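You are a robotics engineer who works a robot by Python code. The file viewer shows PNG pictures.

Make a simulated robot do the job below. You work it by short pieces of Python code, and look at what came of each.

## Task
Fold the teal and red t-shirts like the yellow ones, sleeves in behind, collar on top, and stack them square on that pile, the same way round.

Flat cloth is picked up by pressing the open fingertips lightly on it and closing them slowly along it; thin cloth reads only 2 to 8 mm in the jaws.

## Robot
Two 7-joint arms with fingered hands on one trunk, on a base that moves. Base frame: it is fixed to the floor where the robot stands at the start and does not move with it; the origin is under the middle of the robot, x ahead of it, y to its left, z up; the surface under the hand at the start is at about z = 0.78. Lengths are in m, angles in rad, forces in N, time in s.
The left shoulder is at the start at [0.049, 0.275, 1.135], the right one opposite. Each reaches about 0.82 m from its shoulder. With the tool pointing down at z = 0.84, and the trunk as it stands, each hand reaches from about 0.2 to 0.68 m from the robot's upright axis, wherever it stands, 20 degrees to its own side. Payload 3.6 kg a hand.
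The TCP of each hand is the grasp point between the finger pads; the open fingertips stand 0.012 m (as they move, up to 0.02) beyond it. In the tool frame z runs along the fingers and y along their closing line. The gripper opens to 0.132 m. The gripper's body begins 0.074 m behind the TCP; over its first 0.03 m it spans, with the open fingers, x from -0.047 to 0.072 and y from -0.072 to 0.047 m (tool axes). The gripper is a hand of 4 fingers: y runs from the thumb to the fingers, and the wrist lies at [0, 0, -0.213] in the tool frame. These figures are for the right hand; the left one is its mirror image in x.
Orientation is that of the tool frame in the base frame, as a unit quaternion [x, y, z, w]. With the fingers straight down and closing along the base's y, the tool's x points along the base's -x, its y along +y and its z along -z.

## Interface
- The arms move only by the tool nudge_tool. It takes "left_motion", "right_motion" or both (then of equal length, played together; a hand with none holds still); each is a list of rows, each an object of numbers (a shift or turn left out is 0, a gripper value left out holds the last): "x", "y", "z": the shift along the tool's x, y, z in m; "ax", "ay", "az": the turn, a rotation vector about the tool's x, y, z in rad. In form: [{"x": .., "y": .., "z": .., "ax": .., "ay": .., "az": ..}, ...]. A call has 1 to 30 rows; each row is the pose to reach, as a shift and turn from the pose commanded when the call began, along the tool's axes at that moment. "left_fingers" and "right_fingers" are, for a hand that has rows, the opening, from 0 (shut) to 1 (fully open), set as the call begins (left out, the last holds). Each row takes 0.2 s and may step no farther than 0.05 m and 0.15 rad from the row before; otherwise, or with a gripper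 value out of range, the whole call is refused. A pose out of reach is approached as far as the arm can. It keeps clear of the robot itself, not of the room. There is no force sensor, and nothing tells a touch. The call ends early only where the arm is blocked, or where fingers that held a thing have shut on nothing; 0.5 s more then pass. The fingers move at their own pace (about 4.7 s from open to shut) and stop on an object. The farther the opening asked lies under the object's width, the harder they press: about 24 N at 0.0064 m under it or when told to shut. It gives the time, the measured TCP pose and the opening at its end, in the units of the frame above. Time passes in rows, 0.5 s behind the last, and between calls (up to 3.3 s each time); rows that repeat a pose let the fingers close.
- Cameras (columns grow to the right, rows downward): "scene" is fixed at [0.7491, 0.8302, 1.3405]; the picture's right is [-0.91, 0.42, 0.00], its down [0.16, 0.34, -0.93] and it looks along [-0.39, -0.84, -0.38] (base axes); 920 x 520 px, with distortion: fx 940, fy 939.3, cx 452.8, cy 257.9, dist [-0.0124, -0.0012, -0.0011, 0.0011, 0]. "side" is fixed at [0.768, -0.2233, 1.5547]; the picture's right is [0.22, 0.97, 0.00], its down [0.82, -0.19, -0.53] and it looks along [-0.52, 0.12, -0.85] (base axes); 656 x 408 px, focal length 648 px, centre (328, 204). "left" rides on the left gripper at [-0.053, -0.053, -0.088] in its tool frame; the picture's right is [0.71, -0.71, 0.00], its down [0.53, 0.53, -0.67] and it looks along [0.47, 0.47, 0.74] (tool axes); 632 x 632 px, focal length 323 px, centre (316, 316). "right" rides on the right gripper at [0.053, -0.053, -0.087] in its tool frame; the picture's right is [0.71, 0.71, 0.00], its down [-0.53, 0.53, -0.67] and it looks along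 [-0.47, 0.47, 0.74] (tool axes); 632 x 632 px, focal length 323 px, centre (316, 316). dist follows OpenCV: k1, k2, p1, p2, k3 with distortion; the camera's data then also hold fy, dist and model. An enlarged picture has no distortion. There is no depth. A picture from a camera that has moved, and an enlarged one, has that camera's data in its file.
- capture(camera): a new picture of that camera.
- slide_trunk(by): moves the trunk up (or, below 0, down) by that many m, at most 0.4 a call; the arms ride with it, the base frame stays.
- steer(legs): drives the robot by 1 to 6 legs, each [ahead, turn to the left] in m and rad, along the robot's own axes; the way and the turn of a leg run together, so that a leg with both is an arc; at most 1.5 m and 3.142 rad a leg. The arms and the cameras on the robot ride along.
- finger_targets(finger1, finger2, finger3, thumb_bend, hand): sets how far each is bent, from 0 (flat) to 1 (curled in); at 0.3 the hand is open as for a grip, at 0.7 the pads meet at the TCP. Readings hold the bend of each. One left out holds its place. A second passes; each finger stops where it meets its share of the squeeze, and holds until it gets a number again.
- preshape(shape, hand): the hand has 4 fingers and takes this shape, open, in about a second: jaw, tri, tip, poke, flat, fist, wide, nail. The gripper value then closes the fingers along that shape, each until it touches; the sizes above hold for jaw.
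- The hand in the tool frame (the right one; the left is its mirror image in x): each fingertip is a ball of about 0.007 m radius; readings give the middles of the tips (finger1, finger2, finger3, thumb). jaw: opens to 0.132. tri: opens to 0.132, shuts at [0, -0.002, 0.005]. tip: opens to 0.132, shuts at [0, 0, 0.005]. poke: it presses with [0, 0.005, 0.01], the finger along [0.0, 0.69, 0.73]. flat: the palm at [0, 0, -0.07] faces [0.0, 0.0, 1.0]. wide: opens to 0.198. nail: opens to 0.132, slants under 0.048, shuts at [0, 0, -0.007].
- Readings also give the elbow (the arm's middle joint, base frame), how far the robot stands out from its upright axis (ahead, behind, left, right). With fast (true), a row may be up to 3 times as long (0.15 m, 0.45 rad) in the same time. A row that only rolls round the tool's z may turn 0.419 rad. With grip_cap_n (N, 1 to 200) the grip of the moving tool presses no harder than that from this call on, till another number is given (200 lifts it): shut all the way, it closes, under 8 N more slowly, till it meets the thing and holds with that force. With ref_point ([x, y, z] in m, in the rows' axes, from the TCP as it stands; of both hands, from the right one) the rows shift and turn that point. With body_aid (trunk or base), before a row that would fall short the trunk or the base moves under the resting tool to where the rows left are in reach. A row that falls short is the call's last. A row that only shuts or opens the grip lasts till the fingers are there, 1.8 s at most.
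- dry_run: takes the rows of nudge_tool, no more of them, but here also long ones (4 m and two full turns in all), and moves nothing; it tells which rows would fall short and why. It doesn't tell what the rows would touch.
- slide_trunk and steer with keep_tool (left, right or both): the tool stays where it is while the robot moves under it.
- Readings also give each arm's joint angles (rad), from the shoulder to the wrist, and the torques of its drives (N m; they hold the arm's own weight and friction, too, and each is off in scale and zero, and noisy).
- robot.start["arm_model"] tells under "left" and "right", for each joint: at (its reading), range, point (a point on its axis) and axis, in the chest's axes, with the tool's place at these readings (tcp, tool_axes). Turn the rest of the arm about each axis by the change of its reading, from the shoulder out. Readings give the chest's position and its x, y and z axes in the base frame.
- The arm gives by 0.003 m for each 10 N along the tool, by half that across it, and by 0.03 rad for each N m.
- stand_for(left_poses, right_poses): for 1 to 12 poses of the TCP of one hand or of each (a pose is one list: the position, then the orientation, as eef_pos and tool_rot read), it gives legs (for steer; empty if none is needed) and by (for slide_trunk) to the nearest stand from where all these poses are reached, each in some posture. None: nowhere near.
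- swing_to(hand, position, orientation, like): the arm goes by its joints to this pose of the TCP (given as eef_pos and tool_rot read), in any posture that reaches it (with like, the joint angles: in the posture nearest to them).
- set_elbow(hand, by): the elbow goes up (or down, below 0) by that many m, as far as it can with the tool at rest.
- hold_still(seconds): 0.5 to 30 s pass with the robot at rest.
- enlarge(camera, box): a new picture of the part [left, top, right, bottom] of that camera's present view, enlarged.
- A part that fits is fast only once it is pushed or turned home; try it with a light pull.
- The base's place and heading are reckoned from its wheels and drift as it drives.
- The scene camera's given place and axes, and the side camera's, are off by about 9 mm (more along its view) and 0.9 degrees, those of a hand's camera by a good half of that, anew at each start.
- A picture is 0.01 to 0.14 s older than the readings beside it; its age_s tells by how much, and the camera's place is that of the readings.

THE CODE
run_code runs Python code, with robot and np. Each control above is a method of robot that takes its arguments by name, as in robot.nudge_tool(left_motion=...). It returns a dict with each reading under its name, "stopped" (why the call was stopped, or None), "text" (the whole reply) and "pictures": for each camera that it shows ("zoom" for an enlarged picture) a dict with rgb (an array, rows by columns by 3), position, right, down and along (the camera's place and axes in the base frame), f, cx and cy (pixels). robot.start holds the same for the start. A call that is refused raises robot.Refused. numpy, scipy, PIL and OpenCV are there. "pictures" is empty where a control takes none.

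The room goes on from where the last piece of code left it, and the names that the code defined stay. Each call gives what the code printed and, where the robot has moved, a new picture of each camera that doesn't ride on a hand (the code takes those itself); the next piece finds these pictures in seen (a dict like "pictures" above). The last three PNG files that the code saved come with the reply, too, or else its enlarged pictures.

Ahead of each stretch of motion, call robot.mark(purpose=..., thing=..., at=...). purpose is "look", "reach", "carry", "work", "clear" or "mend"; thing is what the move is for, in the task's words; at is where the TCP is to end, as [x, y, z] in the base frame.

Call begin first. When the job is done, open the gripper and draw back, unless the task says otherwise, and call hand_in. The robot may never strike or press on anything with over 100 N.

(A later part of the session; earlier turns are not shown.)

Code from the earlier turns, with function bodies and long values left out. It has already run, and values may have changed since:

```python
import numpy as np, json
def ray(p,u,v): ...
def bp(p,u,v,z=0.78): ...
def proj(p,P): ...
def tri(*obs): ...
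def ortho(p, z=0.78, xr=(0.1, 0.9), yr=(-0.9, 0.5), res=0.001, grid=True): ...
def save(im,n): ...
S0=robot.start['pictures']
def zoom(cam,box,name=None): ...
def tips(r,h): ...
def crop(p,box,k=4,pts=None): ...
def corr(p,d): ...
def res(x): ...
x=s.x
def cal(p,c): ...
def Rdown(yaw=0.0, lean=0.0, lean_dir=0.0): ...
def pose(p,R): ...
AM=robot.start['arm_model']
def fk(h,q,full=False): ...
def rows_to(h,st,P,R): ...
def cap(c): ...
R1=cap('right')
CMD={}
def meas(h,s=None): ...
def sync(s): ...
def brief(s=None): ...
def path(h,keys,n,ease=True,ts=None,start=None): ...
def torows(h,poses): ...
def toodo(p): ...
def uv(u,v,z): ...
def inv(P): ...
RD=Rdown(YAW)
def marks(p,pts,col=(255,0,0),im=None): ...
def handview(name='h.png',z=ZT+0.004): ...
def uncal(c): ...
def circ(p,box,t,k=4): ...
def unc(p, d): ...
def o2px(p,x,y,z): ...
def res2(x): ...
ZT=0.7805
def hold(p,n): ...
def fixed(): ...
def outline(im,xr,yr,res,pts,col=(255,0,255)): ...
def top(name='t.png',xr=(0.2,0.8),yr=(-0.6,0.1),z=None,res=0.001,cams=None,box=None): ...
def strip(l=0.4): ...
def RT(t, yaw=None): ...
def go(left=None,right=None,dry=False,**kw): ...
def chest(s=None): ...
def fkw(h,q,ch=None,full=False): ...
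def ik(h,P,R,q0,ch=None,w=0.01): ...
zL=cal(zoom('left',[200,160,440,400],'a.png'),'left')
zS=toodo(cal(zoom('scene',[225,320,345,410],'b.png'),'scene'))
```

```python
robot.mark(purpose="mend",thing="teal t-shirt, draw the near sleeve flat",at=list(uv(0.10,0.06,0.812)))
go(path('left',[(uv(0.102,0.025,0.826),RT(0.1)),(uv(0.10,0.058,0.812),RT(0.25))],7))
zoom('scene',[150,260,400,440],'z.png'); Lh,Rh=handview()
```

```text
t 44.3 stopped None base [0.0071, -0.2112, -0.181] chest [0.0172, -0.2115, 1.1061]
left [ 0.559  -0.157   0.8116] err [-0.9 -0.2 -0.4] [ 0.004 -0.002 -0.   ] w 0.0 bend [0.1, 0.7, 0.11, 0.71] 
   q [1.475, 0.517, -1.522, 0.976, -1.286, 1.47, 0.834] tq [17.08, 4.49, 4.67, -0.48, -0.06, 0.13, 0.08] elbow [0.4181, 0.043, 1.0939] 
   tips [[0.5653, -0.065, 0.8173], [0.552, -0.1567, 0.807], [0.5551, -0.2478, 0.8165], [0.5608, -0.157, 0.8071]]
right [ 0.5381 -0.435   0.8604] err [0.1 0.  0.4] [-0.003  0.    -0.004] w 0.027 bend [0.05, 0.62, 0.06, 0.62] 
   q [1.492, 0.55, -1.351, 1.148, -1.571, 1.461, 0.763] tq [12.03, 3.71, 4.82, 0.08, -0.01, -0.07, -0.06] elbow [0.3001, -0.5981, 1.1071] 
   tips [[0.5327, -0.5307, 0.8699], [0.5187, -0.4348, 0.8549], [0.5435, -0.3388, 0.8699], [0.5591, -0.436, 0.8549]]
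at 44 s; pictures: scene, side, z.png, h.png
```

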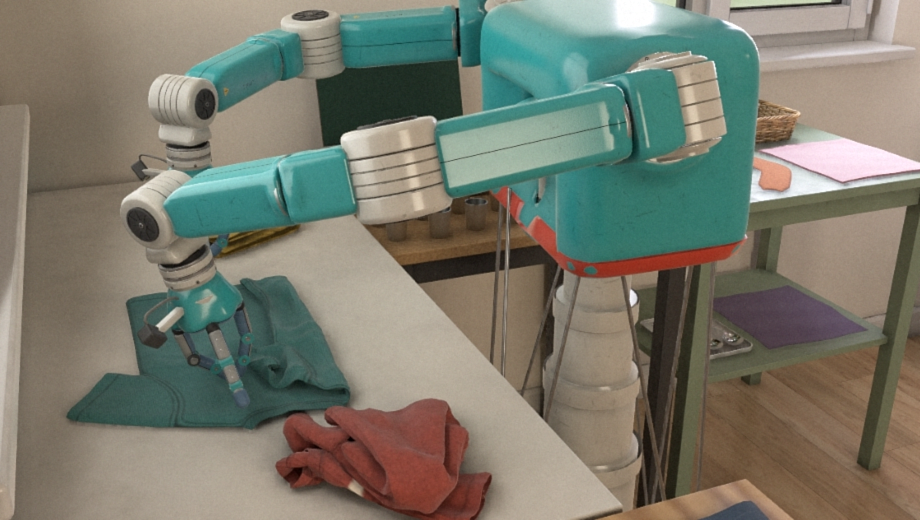

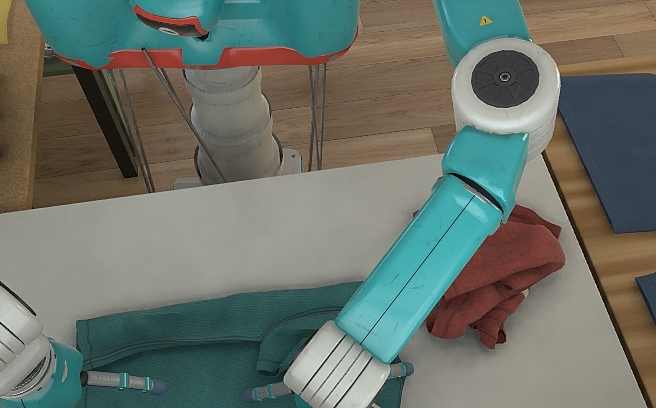

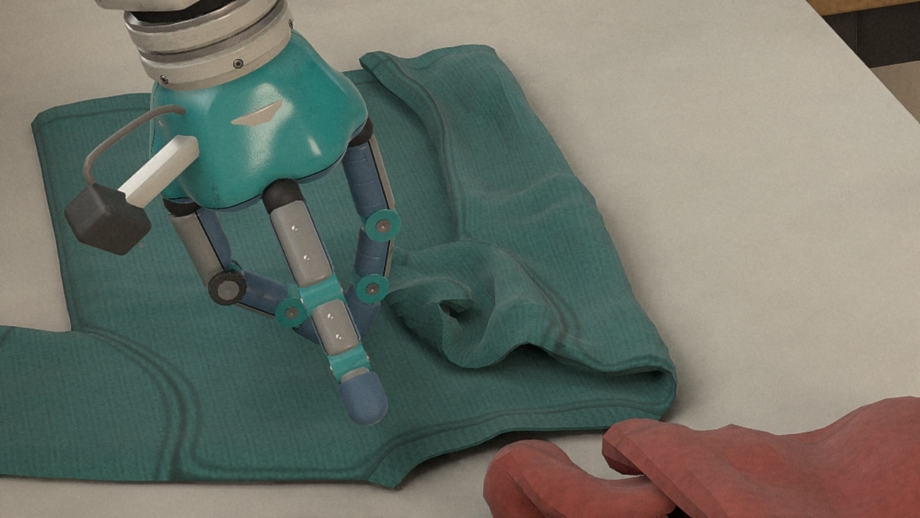

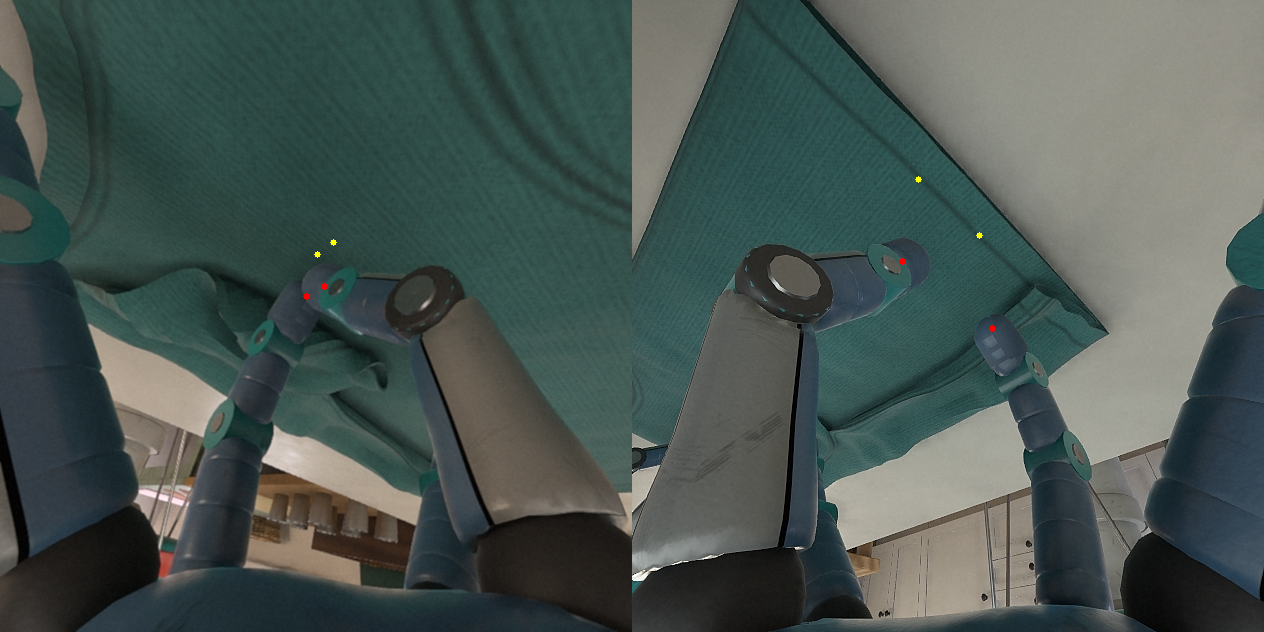

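```python
zL=cal(zoom('left',[120,210,400,490],'a.png'),'left')
zS=toodo(cal(zoom('scene',[225,320,345,410],'b.png'),'scene'))
save(np.hstack([ortho(zL,z=0.797,xr=(0.42,0.58),yr=(-0.26,-0.08),res=0.0003),ortho(zS,z=0.797,xr=(0.42,0.58),yr=(-0.26,-0.08),res=0.0003)]),'c.png')
```

```text
at 44 s; pictures: a.png, b.png, c.png
```

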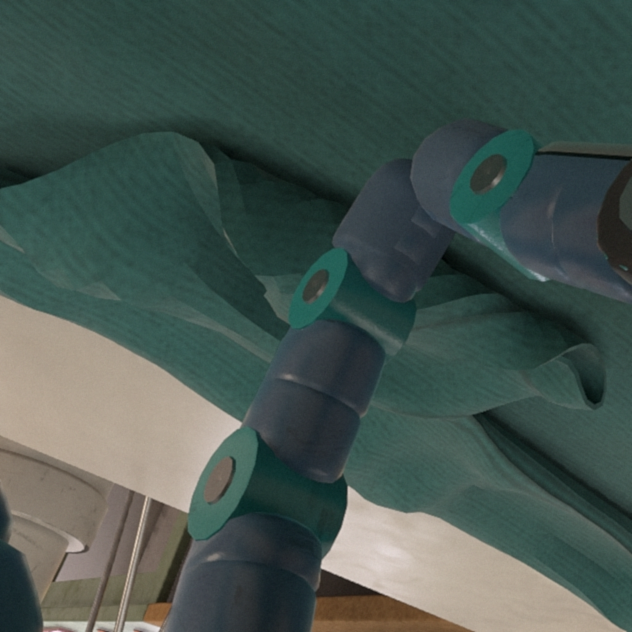

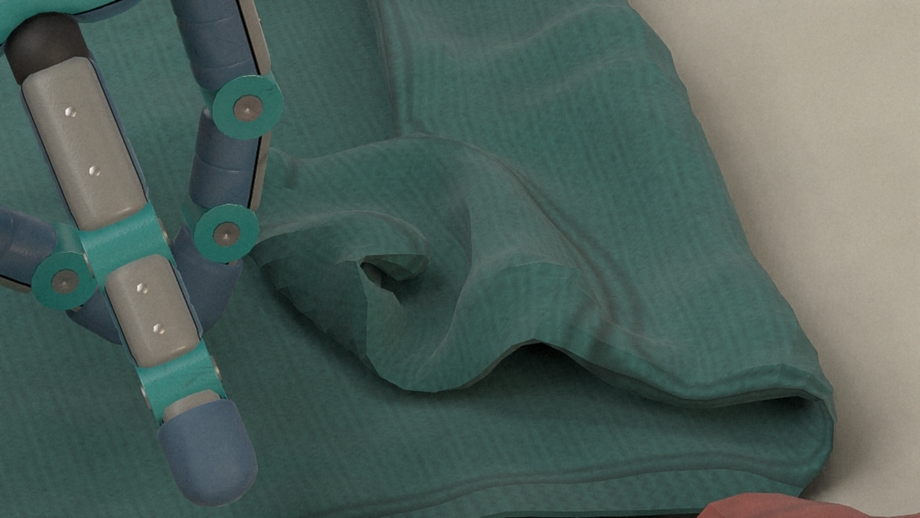

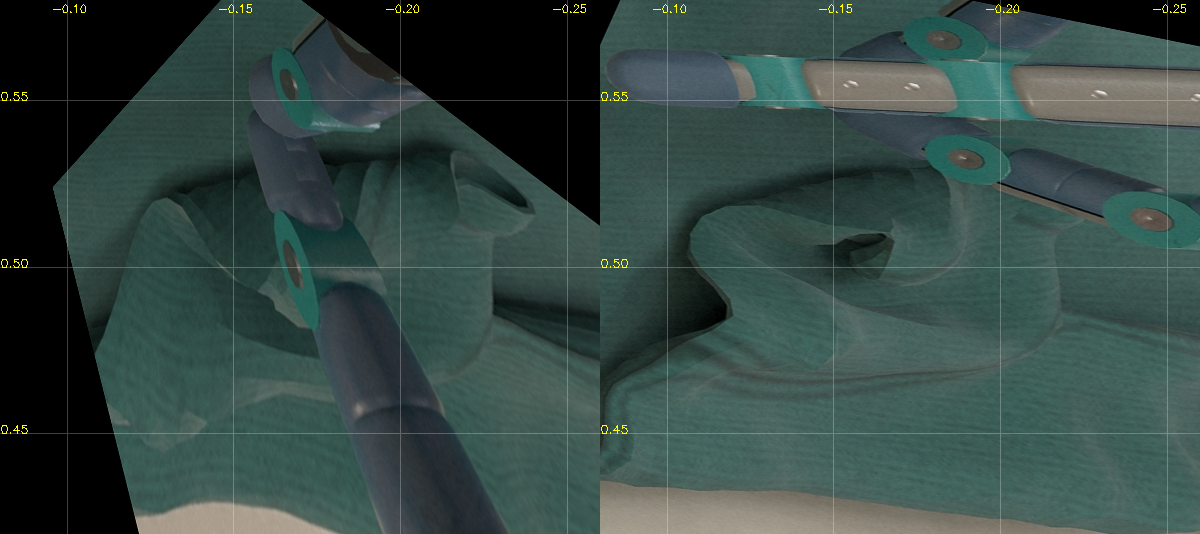

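```python
robot.mark(purpose="mend",thing="teal t-shirt, smooth the near sleeve",at=list(uv(0.10,0.10,0.805)))
go(path('left',[(uv(0.10,0.045,0.835),RT(0.1)),(uv(0.097,0.005,0.832),RD),(uv(0.097,0.003,0.8035),RD)],10),lf=0.32)
zoom('scene',[225,320,345,410],'a.png')
go(path('left',[(uv(0.098,0.05,0.8045),RD),(uv(0.10,0.10,0.804),RD),(uv(0.105,0.115,0.84),RD)],12))
zoom('scene',[150,260,400,440],'z.png'); Lh,Rh=handview()
```

```text
t 46.7 stopped None base [0.0071, -0.2112, -0.181] chest [0.0172, -0.2114, 1.106]
left [ 0.5049 -0.1511  0.8028] err [-0.2 -0.1 -0.7] [ 0.003 -0.     0.005] w 0.0435 bend [0.05, 0.57, 0.06, 0.57] 
   q [1.491, 0.73, -1.6, 1.6, -1.569, 1.216, 1.3] tq [14.92, 3.51, 5.59, -0.18, -0.12, 0.07, 0.07] elbow [0.4152, 0.1052, 1.118] 
   tips [[0.509, -0.0546, 0.8135], [0.4776, -0.1491, 0.7981], [0.5003, -0.2453, 0.8102], [0.5329, -0.1525, 0.7976]]
right [ 0.5381 -0.4348  0.8603] err [0.1 0.2 0.3] [-0.003  0.    -0.004] w 0.027 bend [0.05, 0.62, 0.06, 0.62] 
   q [1.492, 0.55, -1.349, 1.147, -1.571, 1.461, 0.763] tq [12.12, 4.07, 4.93, 0.1, -0.05, -0.08, -0.04] elbow [0.3001, -0.5981, 1.1071] 
   tips [[0.5327, -0.5305, 0.8698], [0.5187, -0.4346, 0.8548], [0.5435, -0.3386, 0.8698], [0.5591, -0.4358, 0.8548]]
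t 49.5 stopped None base [0.0071, -0.2112, -0.181] chest [0.0173, -0.2115, 1.1061]
left [ 0.6168 -0.1642  0.8396] err [ 0.2  0.4 -0.4] [-0.001 -0.001  0.002] w 0.043 bend [0.05, 0.57, 0.06, 0.57] 
   q [1.534, 0.529, -1.52, 0.969, -1.429, 1.347, 0.859] tq [17.55, 3.37, 5.25, -1.18, 0.0, 0.17, 0.04] elbow [0.4191, 0.0407, 1.114] 
   tips [[0.6211, -0.0677, 0.8499], [0.5895, -0.1622, 0.8349], [0.612, -0.2584, 0.8474], [0.6448, -0.1657, 0.8344]]
right [ 0.5381 -0.435   0.8603] err [0.1 0.  0.3] [-0.003  0.    -0.004] w 0.027 bend [0.05, 0.62, 0.06, 0.62] 
   q [1.492, 0.55, -1.351, 1.148, -1.571, 1.461, 0.763] tq [12.05, 3.79, 4.85, 0.02, -0.01, -0.07, -0.04] elbow [0.3001, -0.5981, 1.1071] 
   tips [[0.5327, -0.5307, 0.8698], [0.5187, -0.4348, 0.8548], [0.5435, -0.3388, 0.8698], [0.5591, -0.436, 0.8548]]
at 49 s; pictures: scene, side, a.png, z.png, h.png
```

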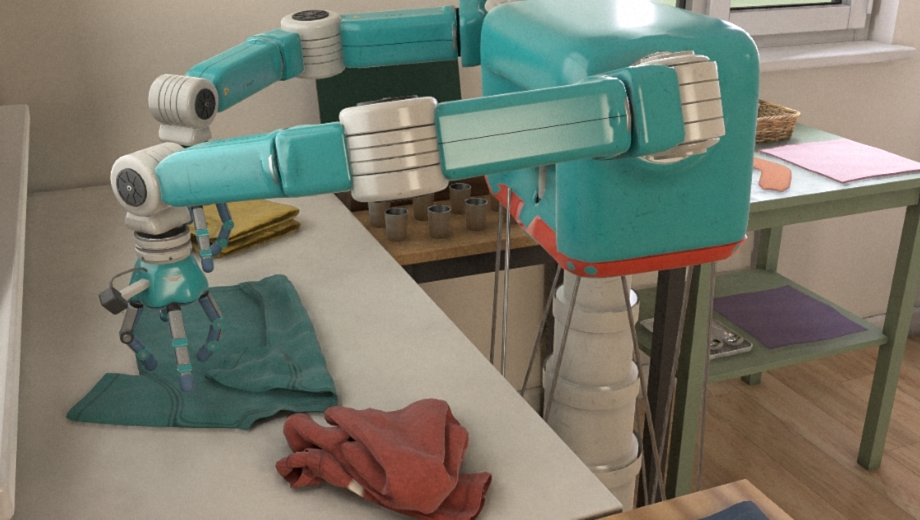

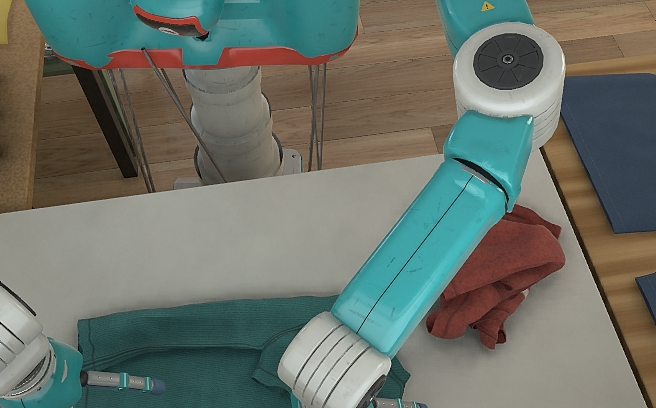

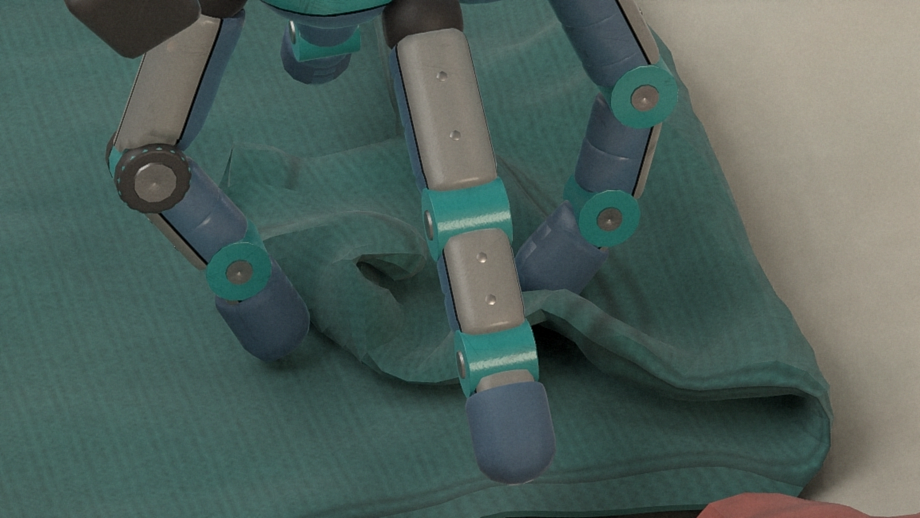

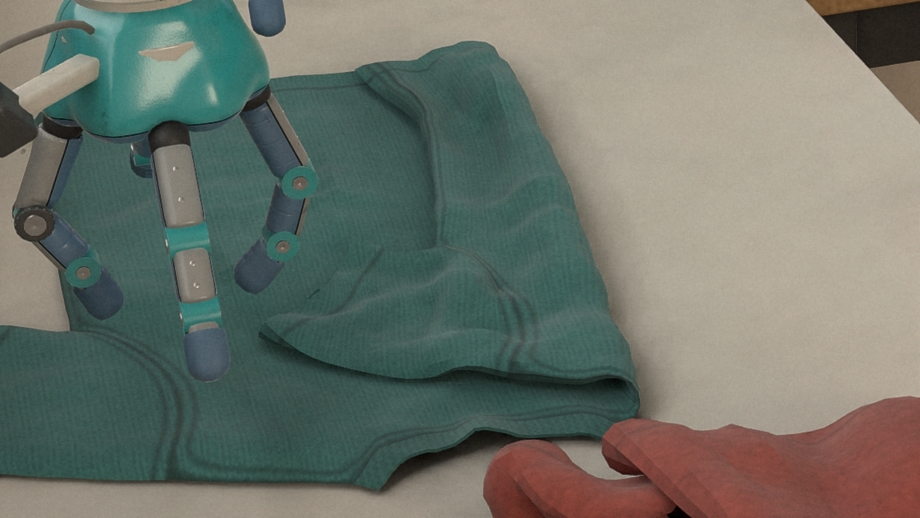

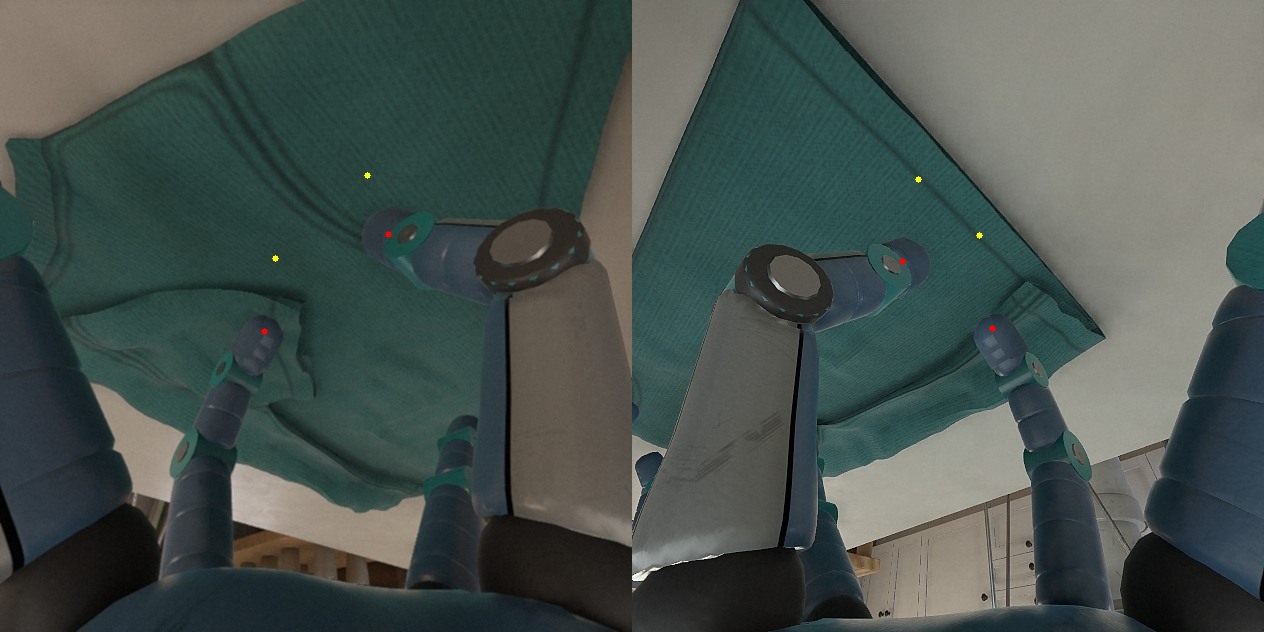

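```python
top(box=strip()); top('u.png',cams=[Lh,Rh],box=strip())
```

```text
at 49 s; pictures: t.png, u.png
```

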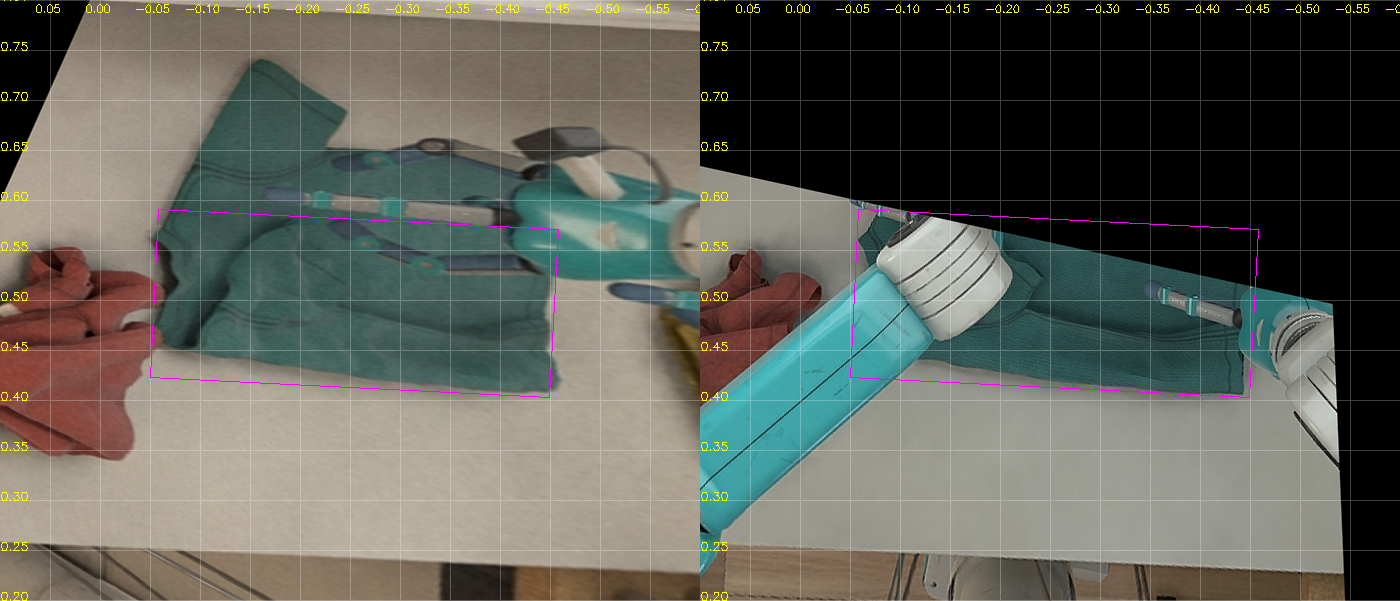

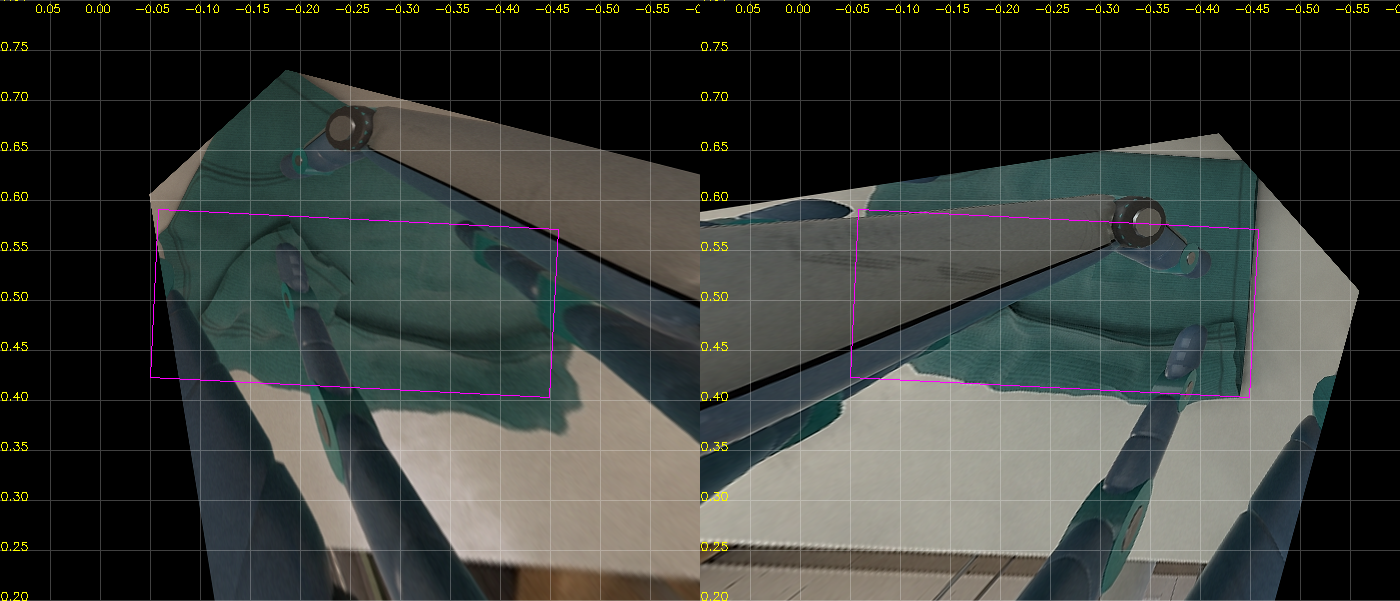

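```python
R0c=cal(S0['right'],'right'); SC=cal(S0['scene'],'scene')
R1c=cal(unc(R1,x[18:24]),'right')
save(np.hstack([crop(R0c,(220,450,380,590),4),crop(R1c,(180,490,340,630),4)]),'a.png')
save(np.hstack([crop(SC,(0,80,100,230),4),crop(SC,(0,370,100,520),4)]),'b.png')
print(bp(R0c,330,452,ZT),bp(R0c,230,399,ZT),bp(R0c,130,348,ZT))
```

```text
[0.80663505 0.19051116 0.7805    ] [ 0.78970698 -0.12331255  0.7805    ] [ 0.78314991 -0.33404454  0.7805    ]
at 49 s; pictures: a.png, b.png
```

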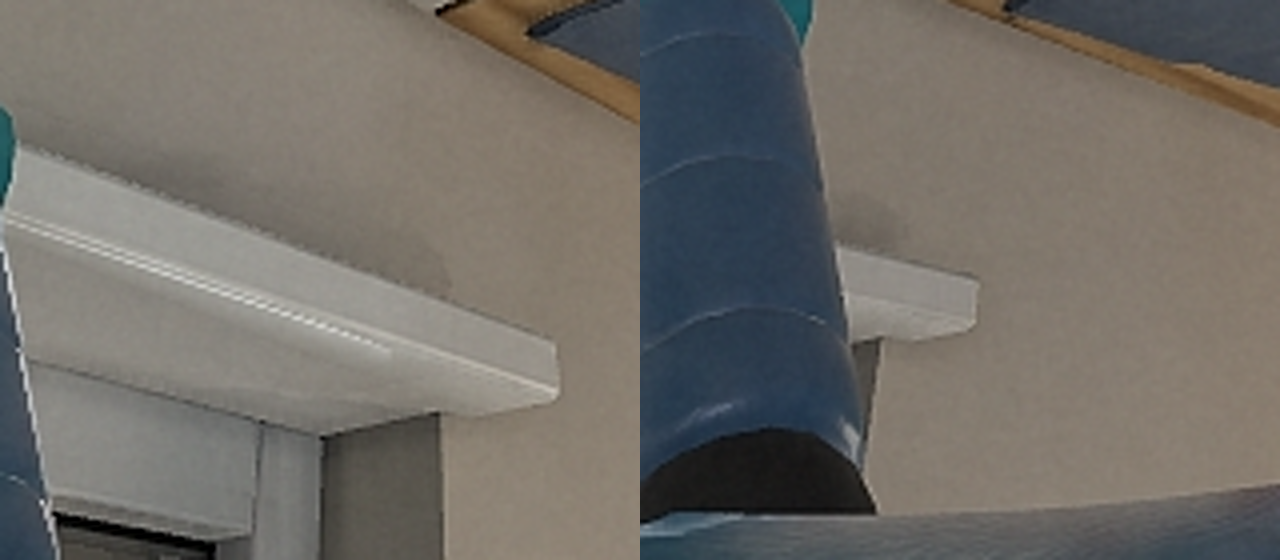

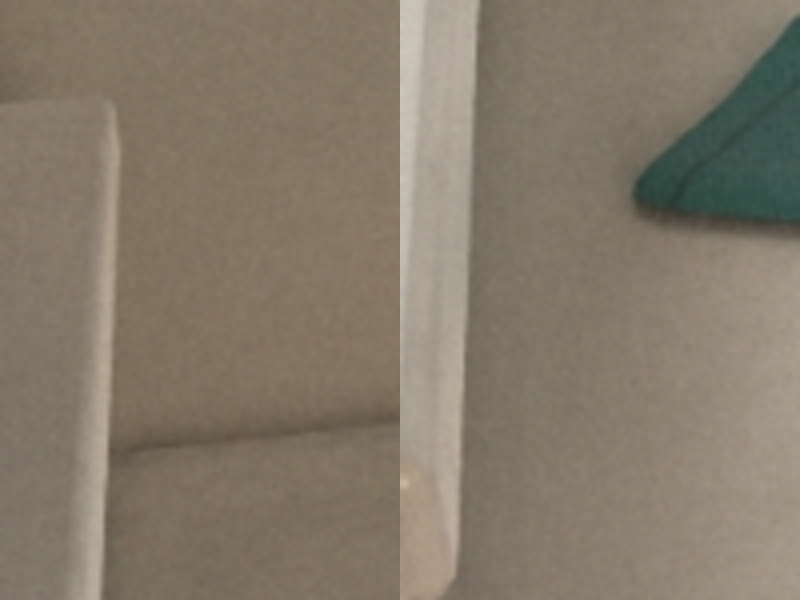

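```python
print('low',tri((R0c,220+553/4,450+341/4),(R1c,180+(977-640)/4,490+279/4)))
print('top',tri((R0c,220+558/4,450+393/4),(R1c,180+(976-640)/4,490+321/4)))
print('wall',tri((R0c,220+470/4,450+418/4),(R1c,180+(920-640)/4,490+341/4)))
print('scene',tri((R0c,220+558/4,450+393/4),(SC,2,370+475/4)),tri((R0c,220+553/4,450+341/4),(SC,14,370+585/4)))
for z in (0.96,0.97,0.98,0.99): print(z,bp(SC,27,105,z).round(3),bp(R0c,220+10/4,450+220/4,z).round(3),bp(R0c,220+558/4,450+393/4,z).round(3))
```

```text
low (array([0.7831, 0.2457, 0.953 ]), [0.0009, 0.0009])
top (array([0.7875, 0.2516, 0.9743]), [0.0014, 0.0014])
wall (array([0.8585, 0.26  , 0.9744]), [0.0006, 0.0006])
scene (array([0.7833, 0.2451, 0.9784]), [0.0014, 0.0014]) (array([0.7807, 0.2429, 0.9549]), [0.0001, 0.0001])
0.96 [ 0.707 -0.996  0.96 ] [ 0.816 -0.078  0.96 ] [0.832 0.308 0.96 ]
0.97 [ 0.708 -0.95   0.97 ] [ 0.789 -0.094  0.97 ] [0.804 0.272 0.97 ]
0.98 [ 0.709 -0.903  0.98 ] [ 0.761 -0.11   0.98 ] [0.775 0.237 0.98 ]
0.99 [ 0.71  -0.857  0.99 ] [ 0.733 -0.127  0.99 ] [0.747 0.201 0.99 ]
at 49 s; pictures: none, as the robot has not moved
```

```python
robot.mark(purpose="reach",thing="teal t-shirt, far sleeve and hem corner",at=list(uv(0.112,0.203,0.815)))
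sync(robot.steer(legs=[[0.08,0.0]],keep_tool='both')); brief()
def dist(h,P,R,ch=None):
    c,A=ch or chest(); sh=c+A@np.array(AM[h]['point'][1]); return float(np.linalg.norm(np.array(P)-0.213*R[:,2]-sh).round(3))
print(dist('left',uv(0.112,0.203,0.793),RT(-0.05)),dist('right',uv(0.383,0.13,0.793),RD))
go(path('left',[(uv(0.108,0.16,0.82),RT(-0.05)),(uv(0.112,0.2,0.815),RT(-0.05))],6),path('right',[(uv(0.382,0.11,0.835),RD),(uv(0.383,0.13,0.815),RD)],6),lf=0.225,rf=0.225)
Lh,Rh=handview(); top('u.png',cams=[Lh,Rh],box=strip())
```

```text
t 51.7 stopped None base [0.0868, -0.223, -0.182] chest [0.0962, -0.2255, 1.1047]
left [ 0.6166 -0.1638  0.8396] err [0. 0. 0.] [0. 0. 0.] w 0.043 bend [0.05, 0.57, 0.06, 0.57] 
   q [1.557, 0.735, -1.578, 1.491, -1.473, 1.272, 1.178] tq [15.06, 2.98, 6.13, -1.13, 0.03, 0.16, 0.06] elbow [0.4939, 0.086, 1.136] 
   tips [[0.6209, -0.0673, 0.85], [0.5893, -0.1618, 0.8349], [0.6118, -0.258, 0.8473], [0.6446, -0.1652, 0.8344]]
right [ 0.538  -0.4353  0.8601] err [0. 0. 0.] [0. 0. 0.] w 0.027 bend [0.05, 0.62, 0.06, 0.62] 
   q [1.459, 0.709, -1.354, 1.604, -1.602, 1.454, 1.059] tq [11.12, 3.06, 5.77, -0.11, 0.04, -0.04, -0.1] elbow [0.358, -0.6589, 1.1109] 
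   tips [[0.5323, -0.531, 0.8698], [0.5186, -0.435, 0.8546], [0.5436, -0.3391, 0.8694], [0.559, -0.4364, 0.8546]]
0.566 0.549
t 53.4 stopped None base [0.0867, -0.223, -0.182] chest [0.0958, -0.2253, 1.1047]
left [ 0.7009 -0.1749  0.8155] err [-0.2  1.   0.5] [-0.     0.006  0.005] w 0.03 bend [0.08, 0.61, 0.09, 0.61] 
   q [1.511, 0.525, -1.559, 0.979, -1.461, 1.271, 0.876] tq [17.34, 3.53, 4.94, -1.01, -0.09, 0.03, 0.05] elbow [0.4971, 0.0278, 1.103] 
   tips [[0.7048, -0.0815, 0.8232], [0.6805, -0.174, 0.8097], [0.6967, -0.2672, 0.8209], [0.7224, -0.1757, 0.8119]]
right [ 0.6168 -0.4433  0.8146] err [-0.9 -0.3 -0.4] [-0.004 -0.001  0.003] w 0.0288 bend [0.05, 0.61, 0.06, 0.61] 
   q [1.435, 0.496, -1.379, 1.1, -1.616, 1.396, 0.749] tq [11.83, 4.24, 4.61, 0.51, -0.13, -0.14, -0.01] elbow [0.38, -0.6028, 1.0809] 
   tips [[0.612, -0.539, 0.8242], [0.5962, -0.4424, 0.8093], [0.6215, -0.3471, 0.824], [0.6383, -0.4441, 0.8094]]
at 53 s; pictures: scene, side, h.png, u.png
```

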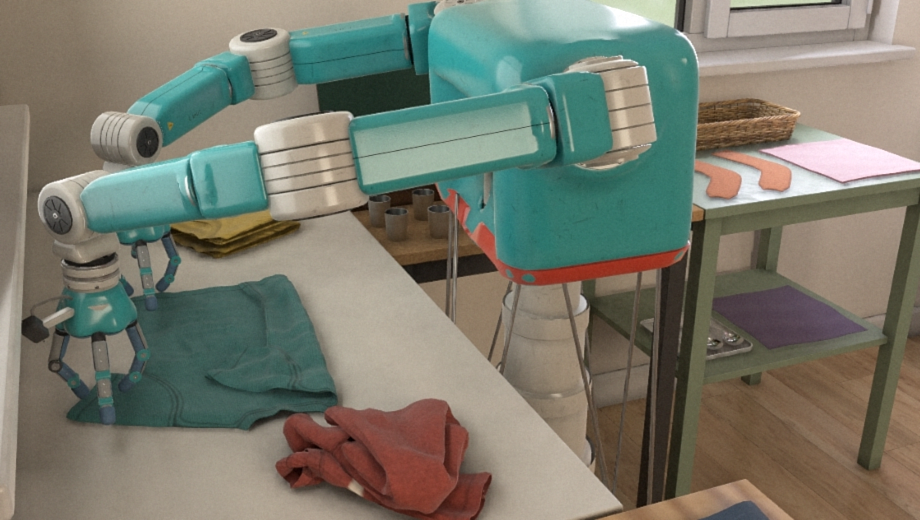

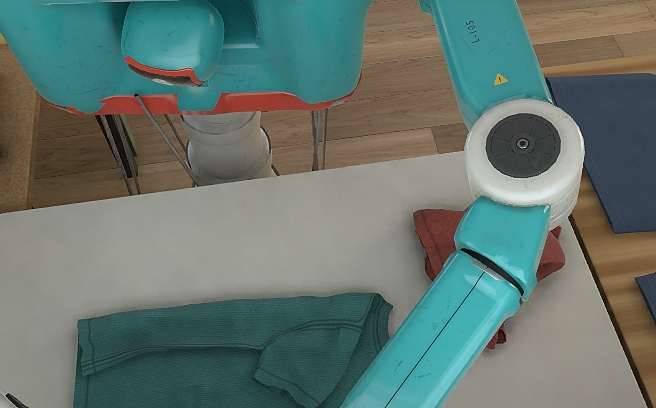

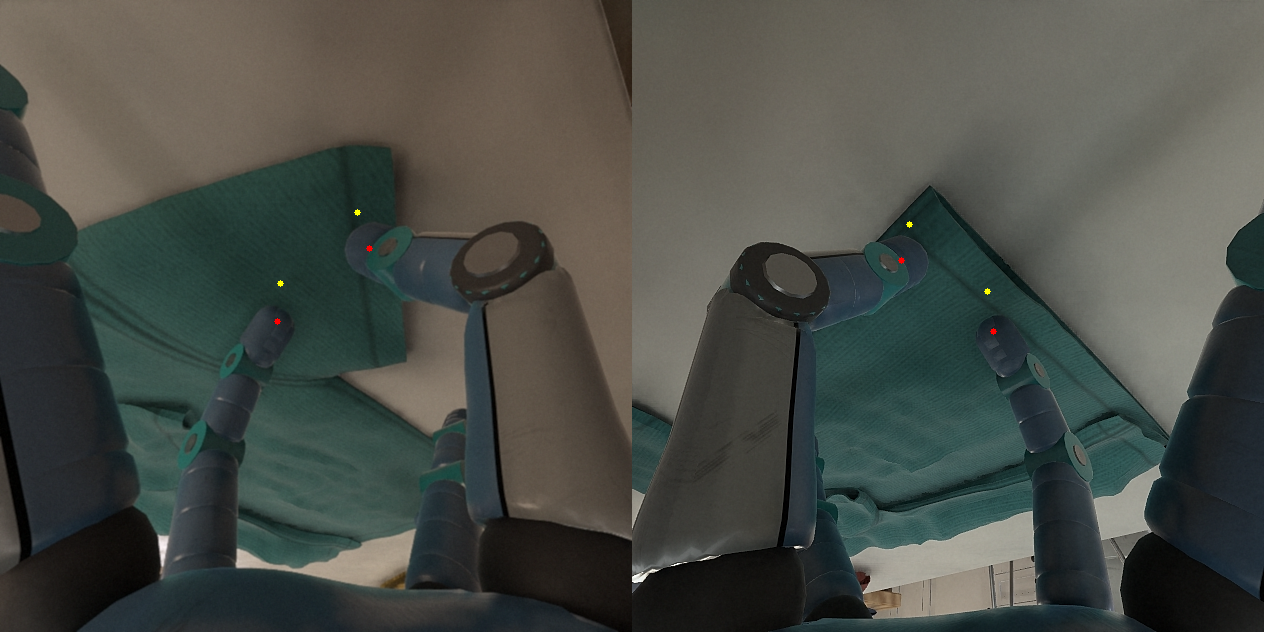

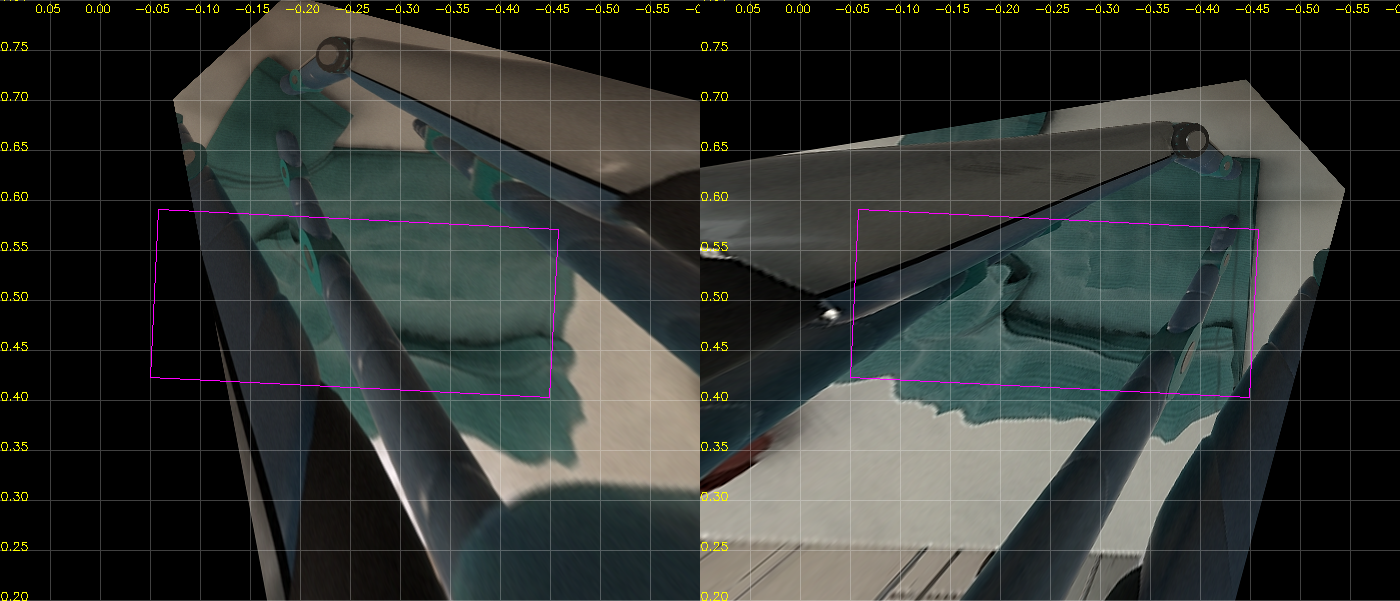

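```python
RL=RT(-0.04)
go(path('left',[(uv(0.108,0.207,0.803),RL),(uv(0.108,0.207,0.792),RL)],4),path('right',[(uv(0.383,0.137,0.803),RD),(uv(0.383,0.137,0.7935),RD)],4))
go(hold(path('left',[(uv(0.108,0.194,0.7925),RL)],5,ease=False),3),hold(path('right',[(uv(0.383,0.124,0.794),RD)],5,ease=False),3),lf=0,rf=0)
robot.mark(purpose="work",thing="teal t-shirt, fold the far side in",at=list(uv(0.108,0.02,0.815)))
go(path('left',[(uv(0.108,0.185,0.812),RL),(uv(0.108,0.16,0.835),RT(-0.08))],4),path('right',[(uv(0.383,0.124,0.808),RD),(uv(0.383,0.118,0.82),RD)],4))
Lh,Rh=handview(); top(box=strip())
```

```text
t 54.6 stopped None base [0.0867, -0.223, -0.182] chest [0.0941, -0.2258, 1.1048]
left [ 0.7082 -0.1727  0.7983] err [-0.1 -0.5  6.3] [-0.002 -0.002  0.005] w 0.0315 bend [0.08, 0.63, 0.09, 0.61] 
   q [1.48, 0.482, -1.559, 0.881, -1.461, 1.255, 0.817] tq [11.3, 2.49, 2.18, -0.91, -0.09, 0.1, 0.06] elbow [0.4951, 0.0188, 1.0891] 
   tips [[0.7121, -0.0793, 0.8058], [0.6884, -0.1719, 0.7938], [0.704, -0.265, 0.8039], [0.7297, -0.1735, 0.7947]]
right [ 0.6236 -0.4437  0.7968] err [-1.1 -0.3  3.3] [-0.004 -0.001  0.003] w 0.03 bend [0.05, 0.62, 0.06, 0.61] 
   q [1.414, 0.449, -1.388, 1.009, -1.625, 1.37, 0.702] tq [10.68, 2.81, 3.51, -0.42, -0.17, -0.34, -0.1] elbow [0.382, -0.5912, 1.07] 
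   tips [[0.6188, -0.5394, 0.8064], [0.6042, -0.4427, 0.7932], [0.6283, -0.3475, 0.8062], [0.6451, -0.4445, 0.7916]]
t 56.7 stopped None base [0.0867, -0.223, -0.182] chest [0.0942, -0.2257, 1.1046]
left [ 0.6945 -0.1726  0.7992] err [-0.8 -1.   6.7] [-0.002 -0.002  0.005] w 0.0032 bend [0.08, 0.73, 0.09, 0.65] 
   q [1.485, 0.527, -1.567, 0.995, -1.475, 1.244, 0.888] tq [11.71, 2.61, 2.21, -1.06, -0.35, -0.16, 0.02] elbow [0.4968, 0.0311, 1.0938] 
   tips [[0.6982, -0.0803, 0.8045], [0.6964, -0.1726, 0.7948], [0.6903, -0.2649, 0.8048], [0.709, -0.173, 0.7946]]
right [ 0.6114 -0.4427  0.7977] err [-0.3  0.   3.7] [-0.002 -0.004  0.002] w 0.0 bend [0.14, 0.69, 0.13, 0.7] 
   q [1.407, 0.49, -1.389, 1.107, -1.632, 1.367, 0.757] tq [9.47, 2.97, 2.8, 1.02, 0.23, 0.09, 0.01] elbow [0.3781, -0.6032, 1.072] 
   tips [[0.6069, -0.5317, 0.8017], [0.6028, -0.4419, 0.7925], [0.6152, -0.3534, 0.8027], [0.6164, -0.4426, 0.7899]]
t 58.2 stopped None base [0.0867, -0.223, -0.182] chest [0.0957, -0.2256, 1.1046]
left [ 0.6607 -0.1692  0.8351] err [-0.7  0.7  0.1] [-0.004  0.004  0.003] w 0.0035 bend [0.17, 0.72, 0.17, 0.65] 
   q [1.548, 0.674, -1.576, 1.326, -1.518, 1.244, 1.094] tq [16.27, 4.16, 5.6, -0.76, -0.02, 0.17, 0.04] elbow [0.497, 0.0689, 1.128] 
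   tips [[0.6642, -0.0853, 0.8348], [0.6618, -0.1695, 0.83], [0.6569, -0.2537, 0.8354], [0.674, -0.1697, 0.8314]]
right [ 0.6049 -0.442   0.8205] err [-0.8  0.4  0.5] [-0.003  0.     0.002] w 0.0 bend [0.27, 0.69, 0.27, 0.7] 
   q [1.435, 0.536, -1.377, 1.187, -1.616, 1.403, 0.798] tq [12.3, 4.14, 4.91, 0.57, 0.01, 0.04, -0.02] elbow [0.377, -0.614, 1.0851] 
   tips [[0.6008, -0.5179, 0.817], [0.5962, -0.4412, 0.8153], [0.6079, -0.3663, 0.8164], [0.6099, -0.4419, 0.8127]]
at 58 s; pictures: scene, side, h.png, t.png
```

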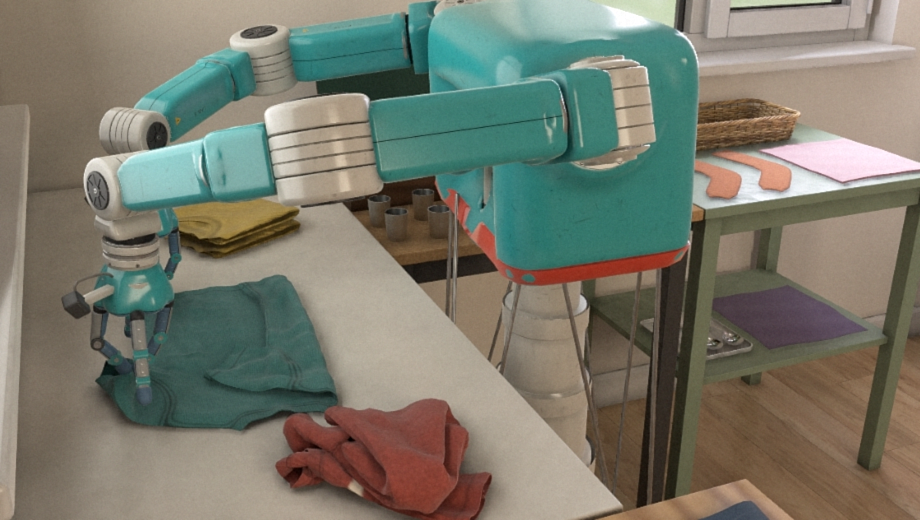

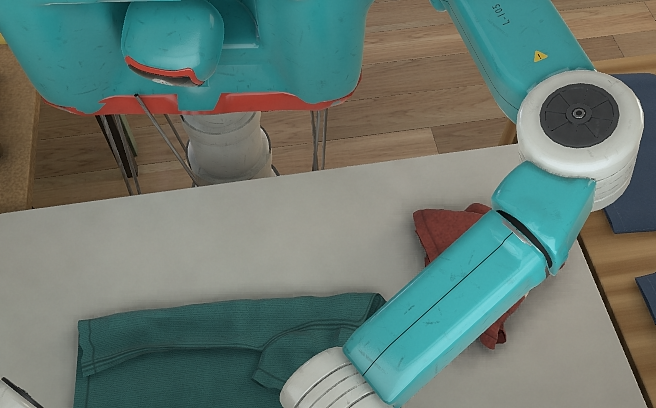

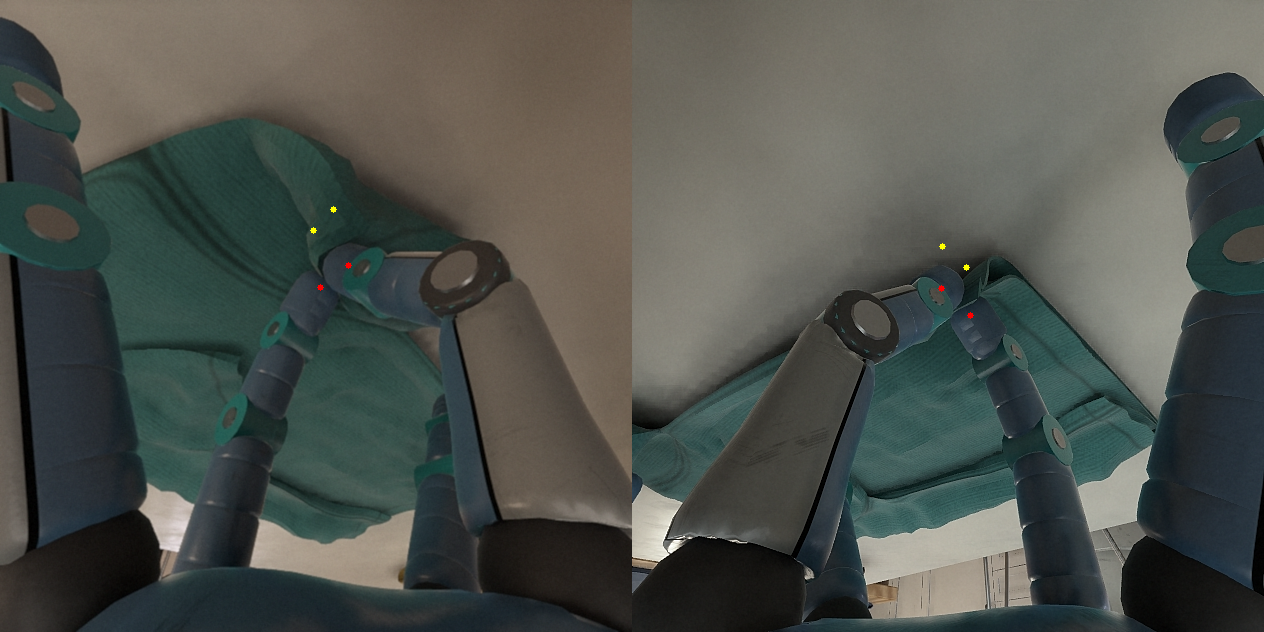

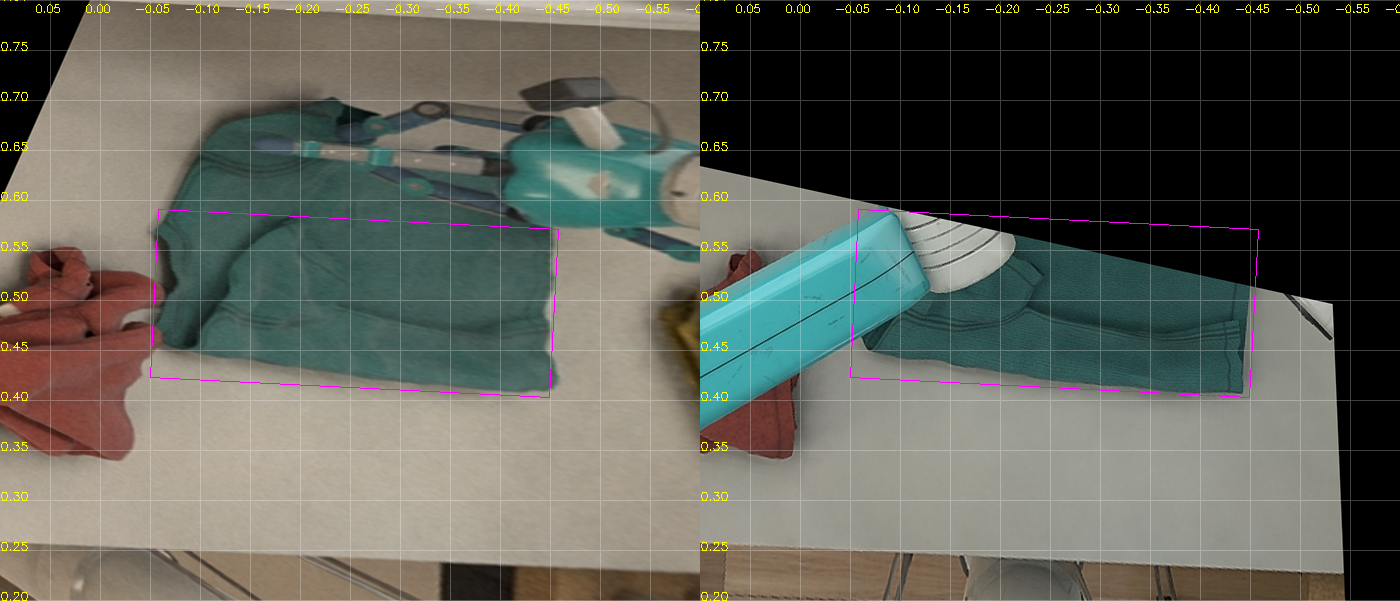

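```python
go(path('left',[(uv(0.108,0.11,0.868),RT(-0.12)),(uv(0.108,0.055,0.853),RT(-0.25)),(uv(0.108,0.02,0.822),RT(-0.35))],12,ts=[0.33,0.7,1]),
   path('right',[(uv(0.383,0.092,0.832),RD),(uv(0.383,0.068,0.826),RT(-0.15)),(uv(0.383,0.055,0.813),RT(-0.25))],12,ts=[0.33,0.7,1]),quiet=True)
Lh,Rh=handview(); top(box=strip()); zoom('scene',[120,260,370,440],'z.png');
```

```text
at 61 s; pictures: scene, side, h.png, t.png, z.png
```

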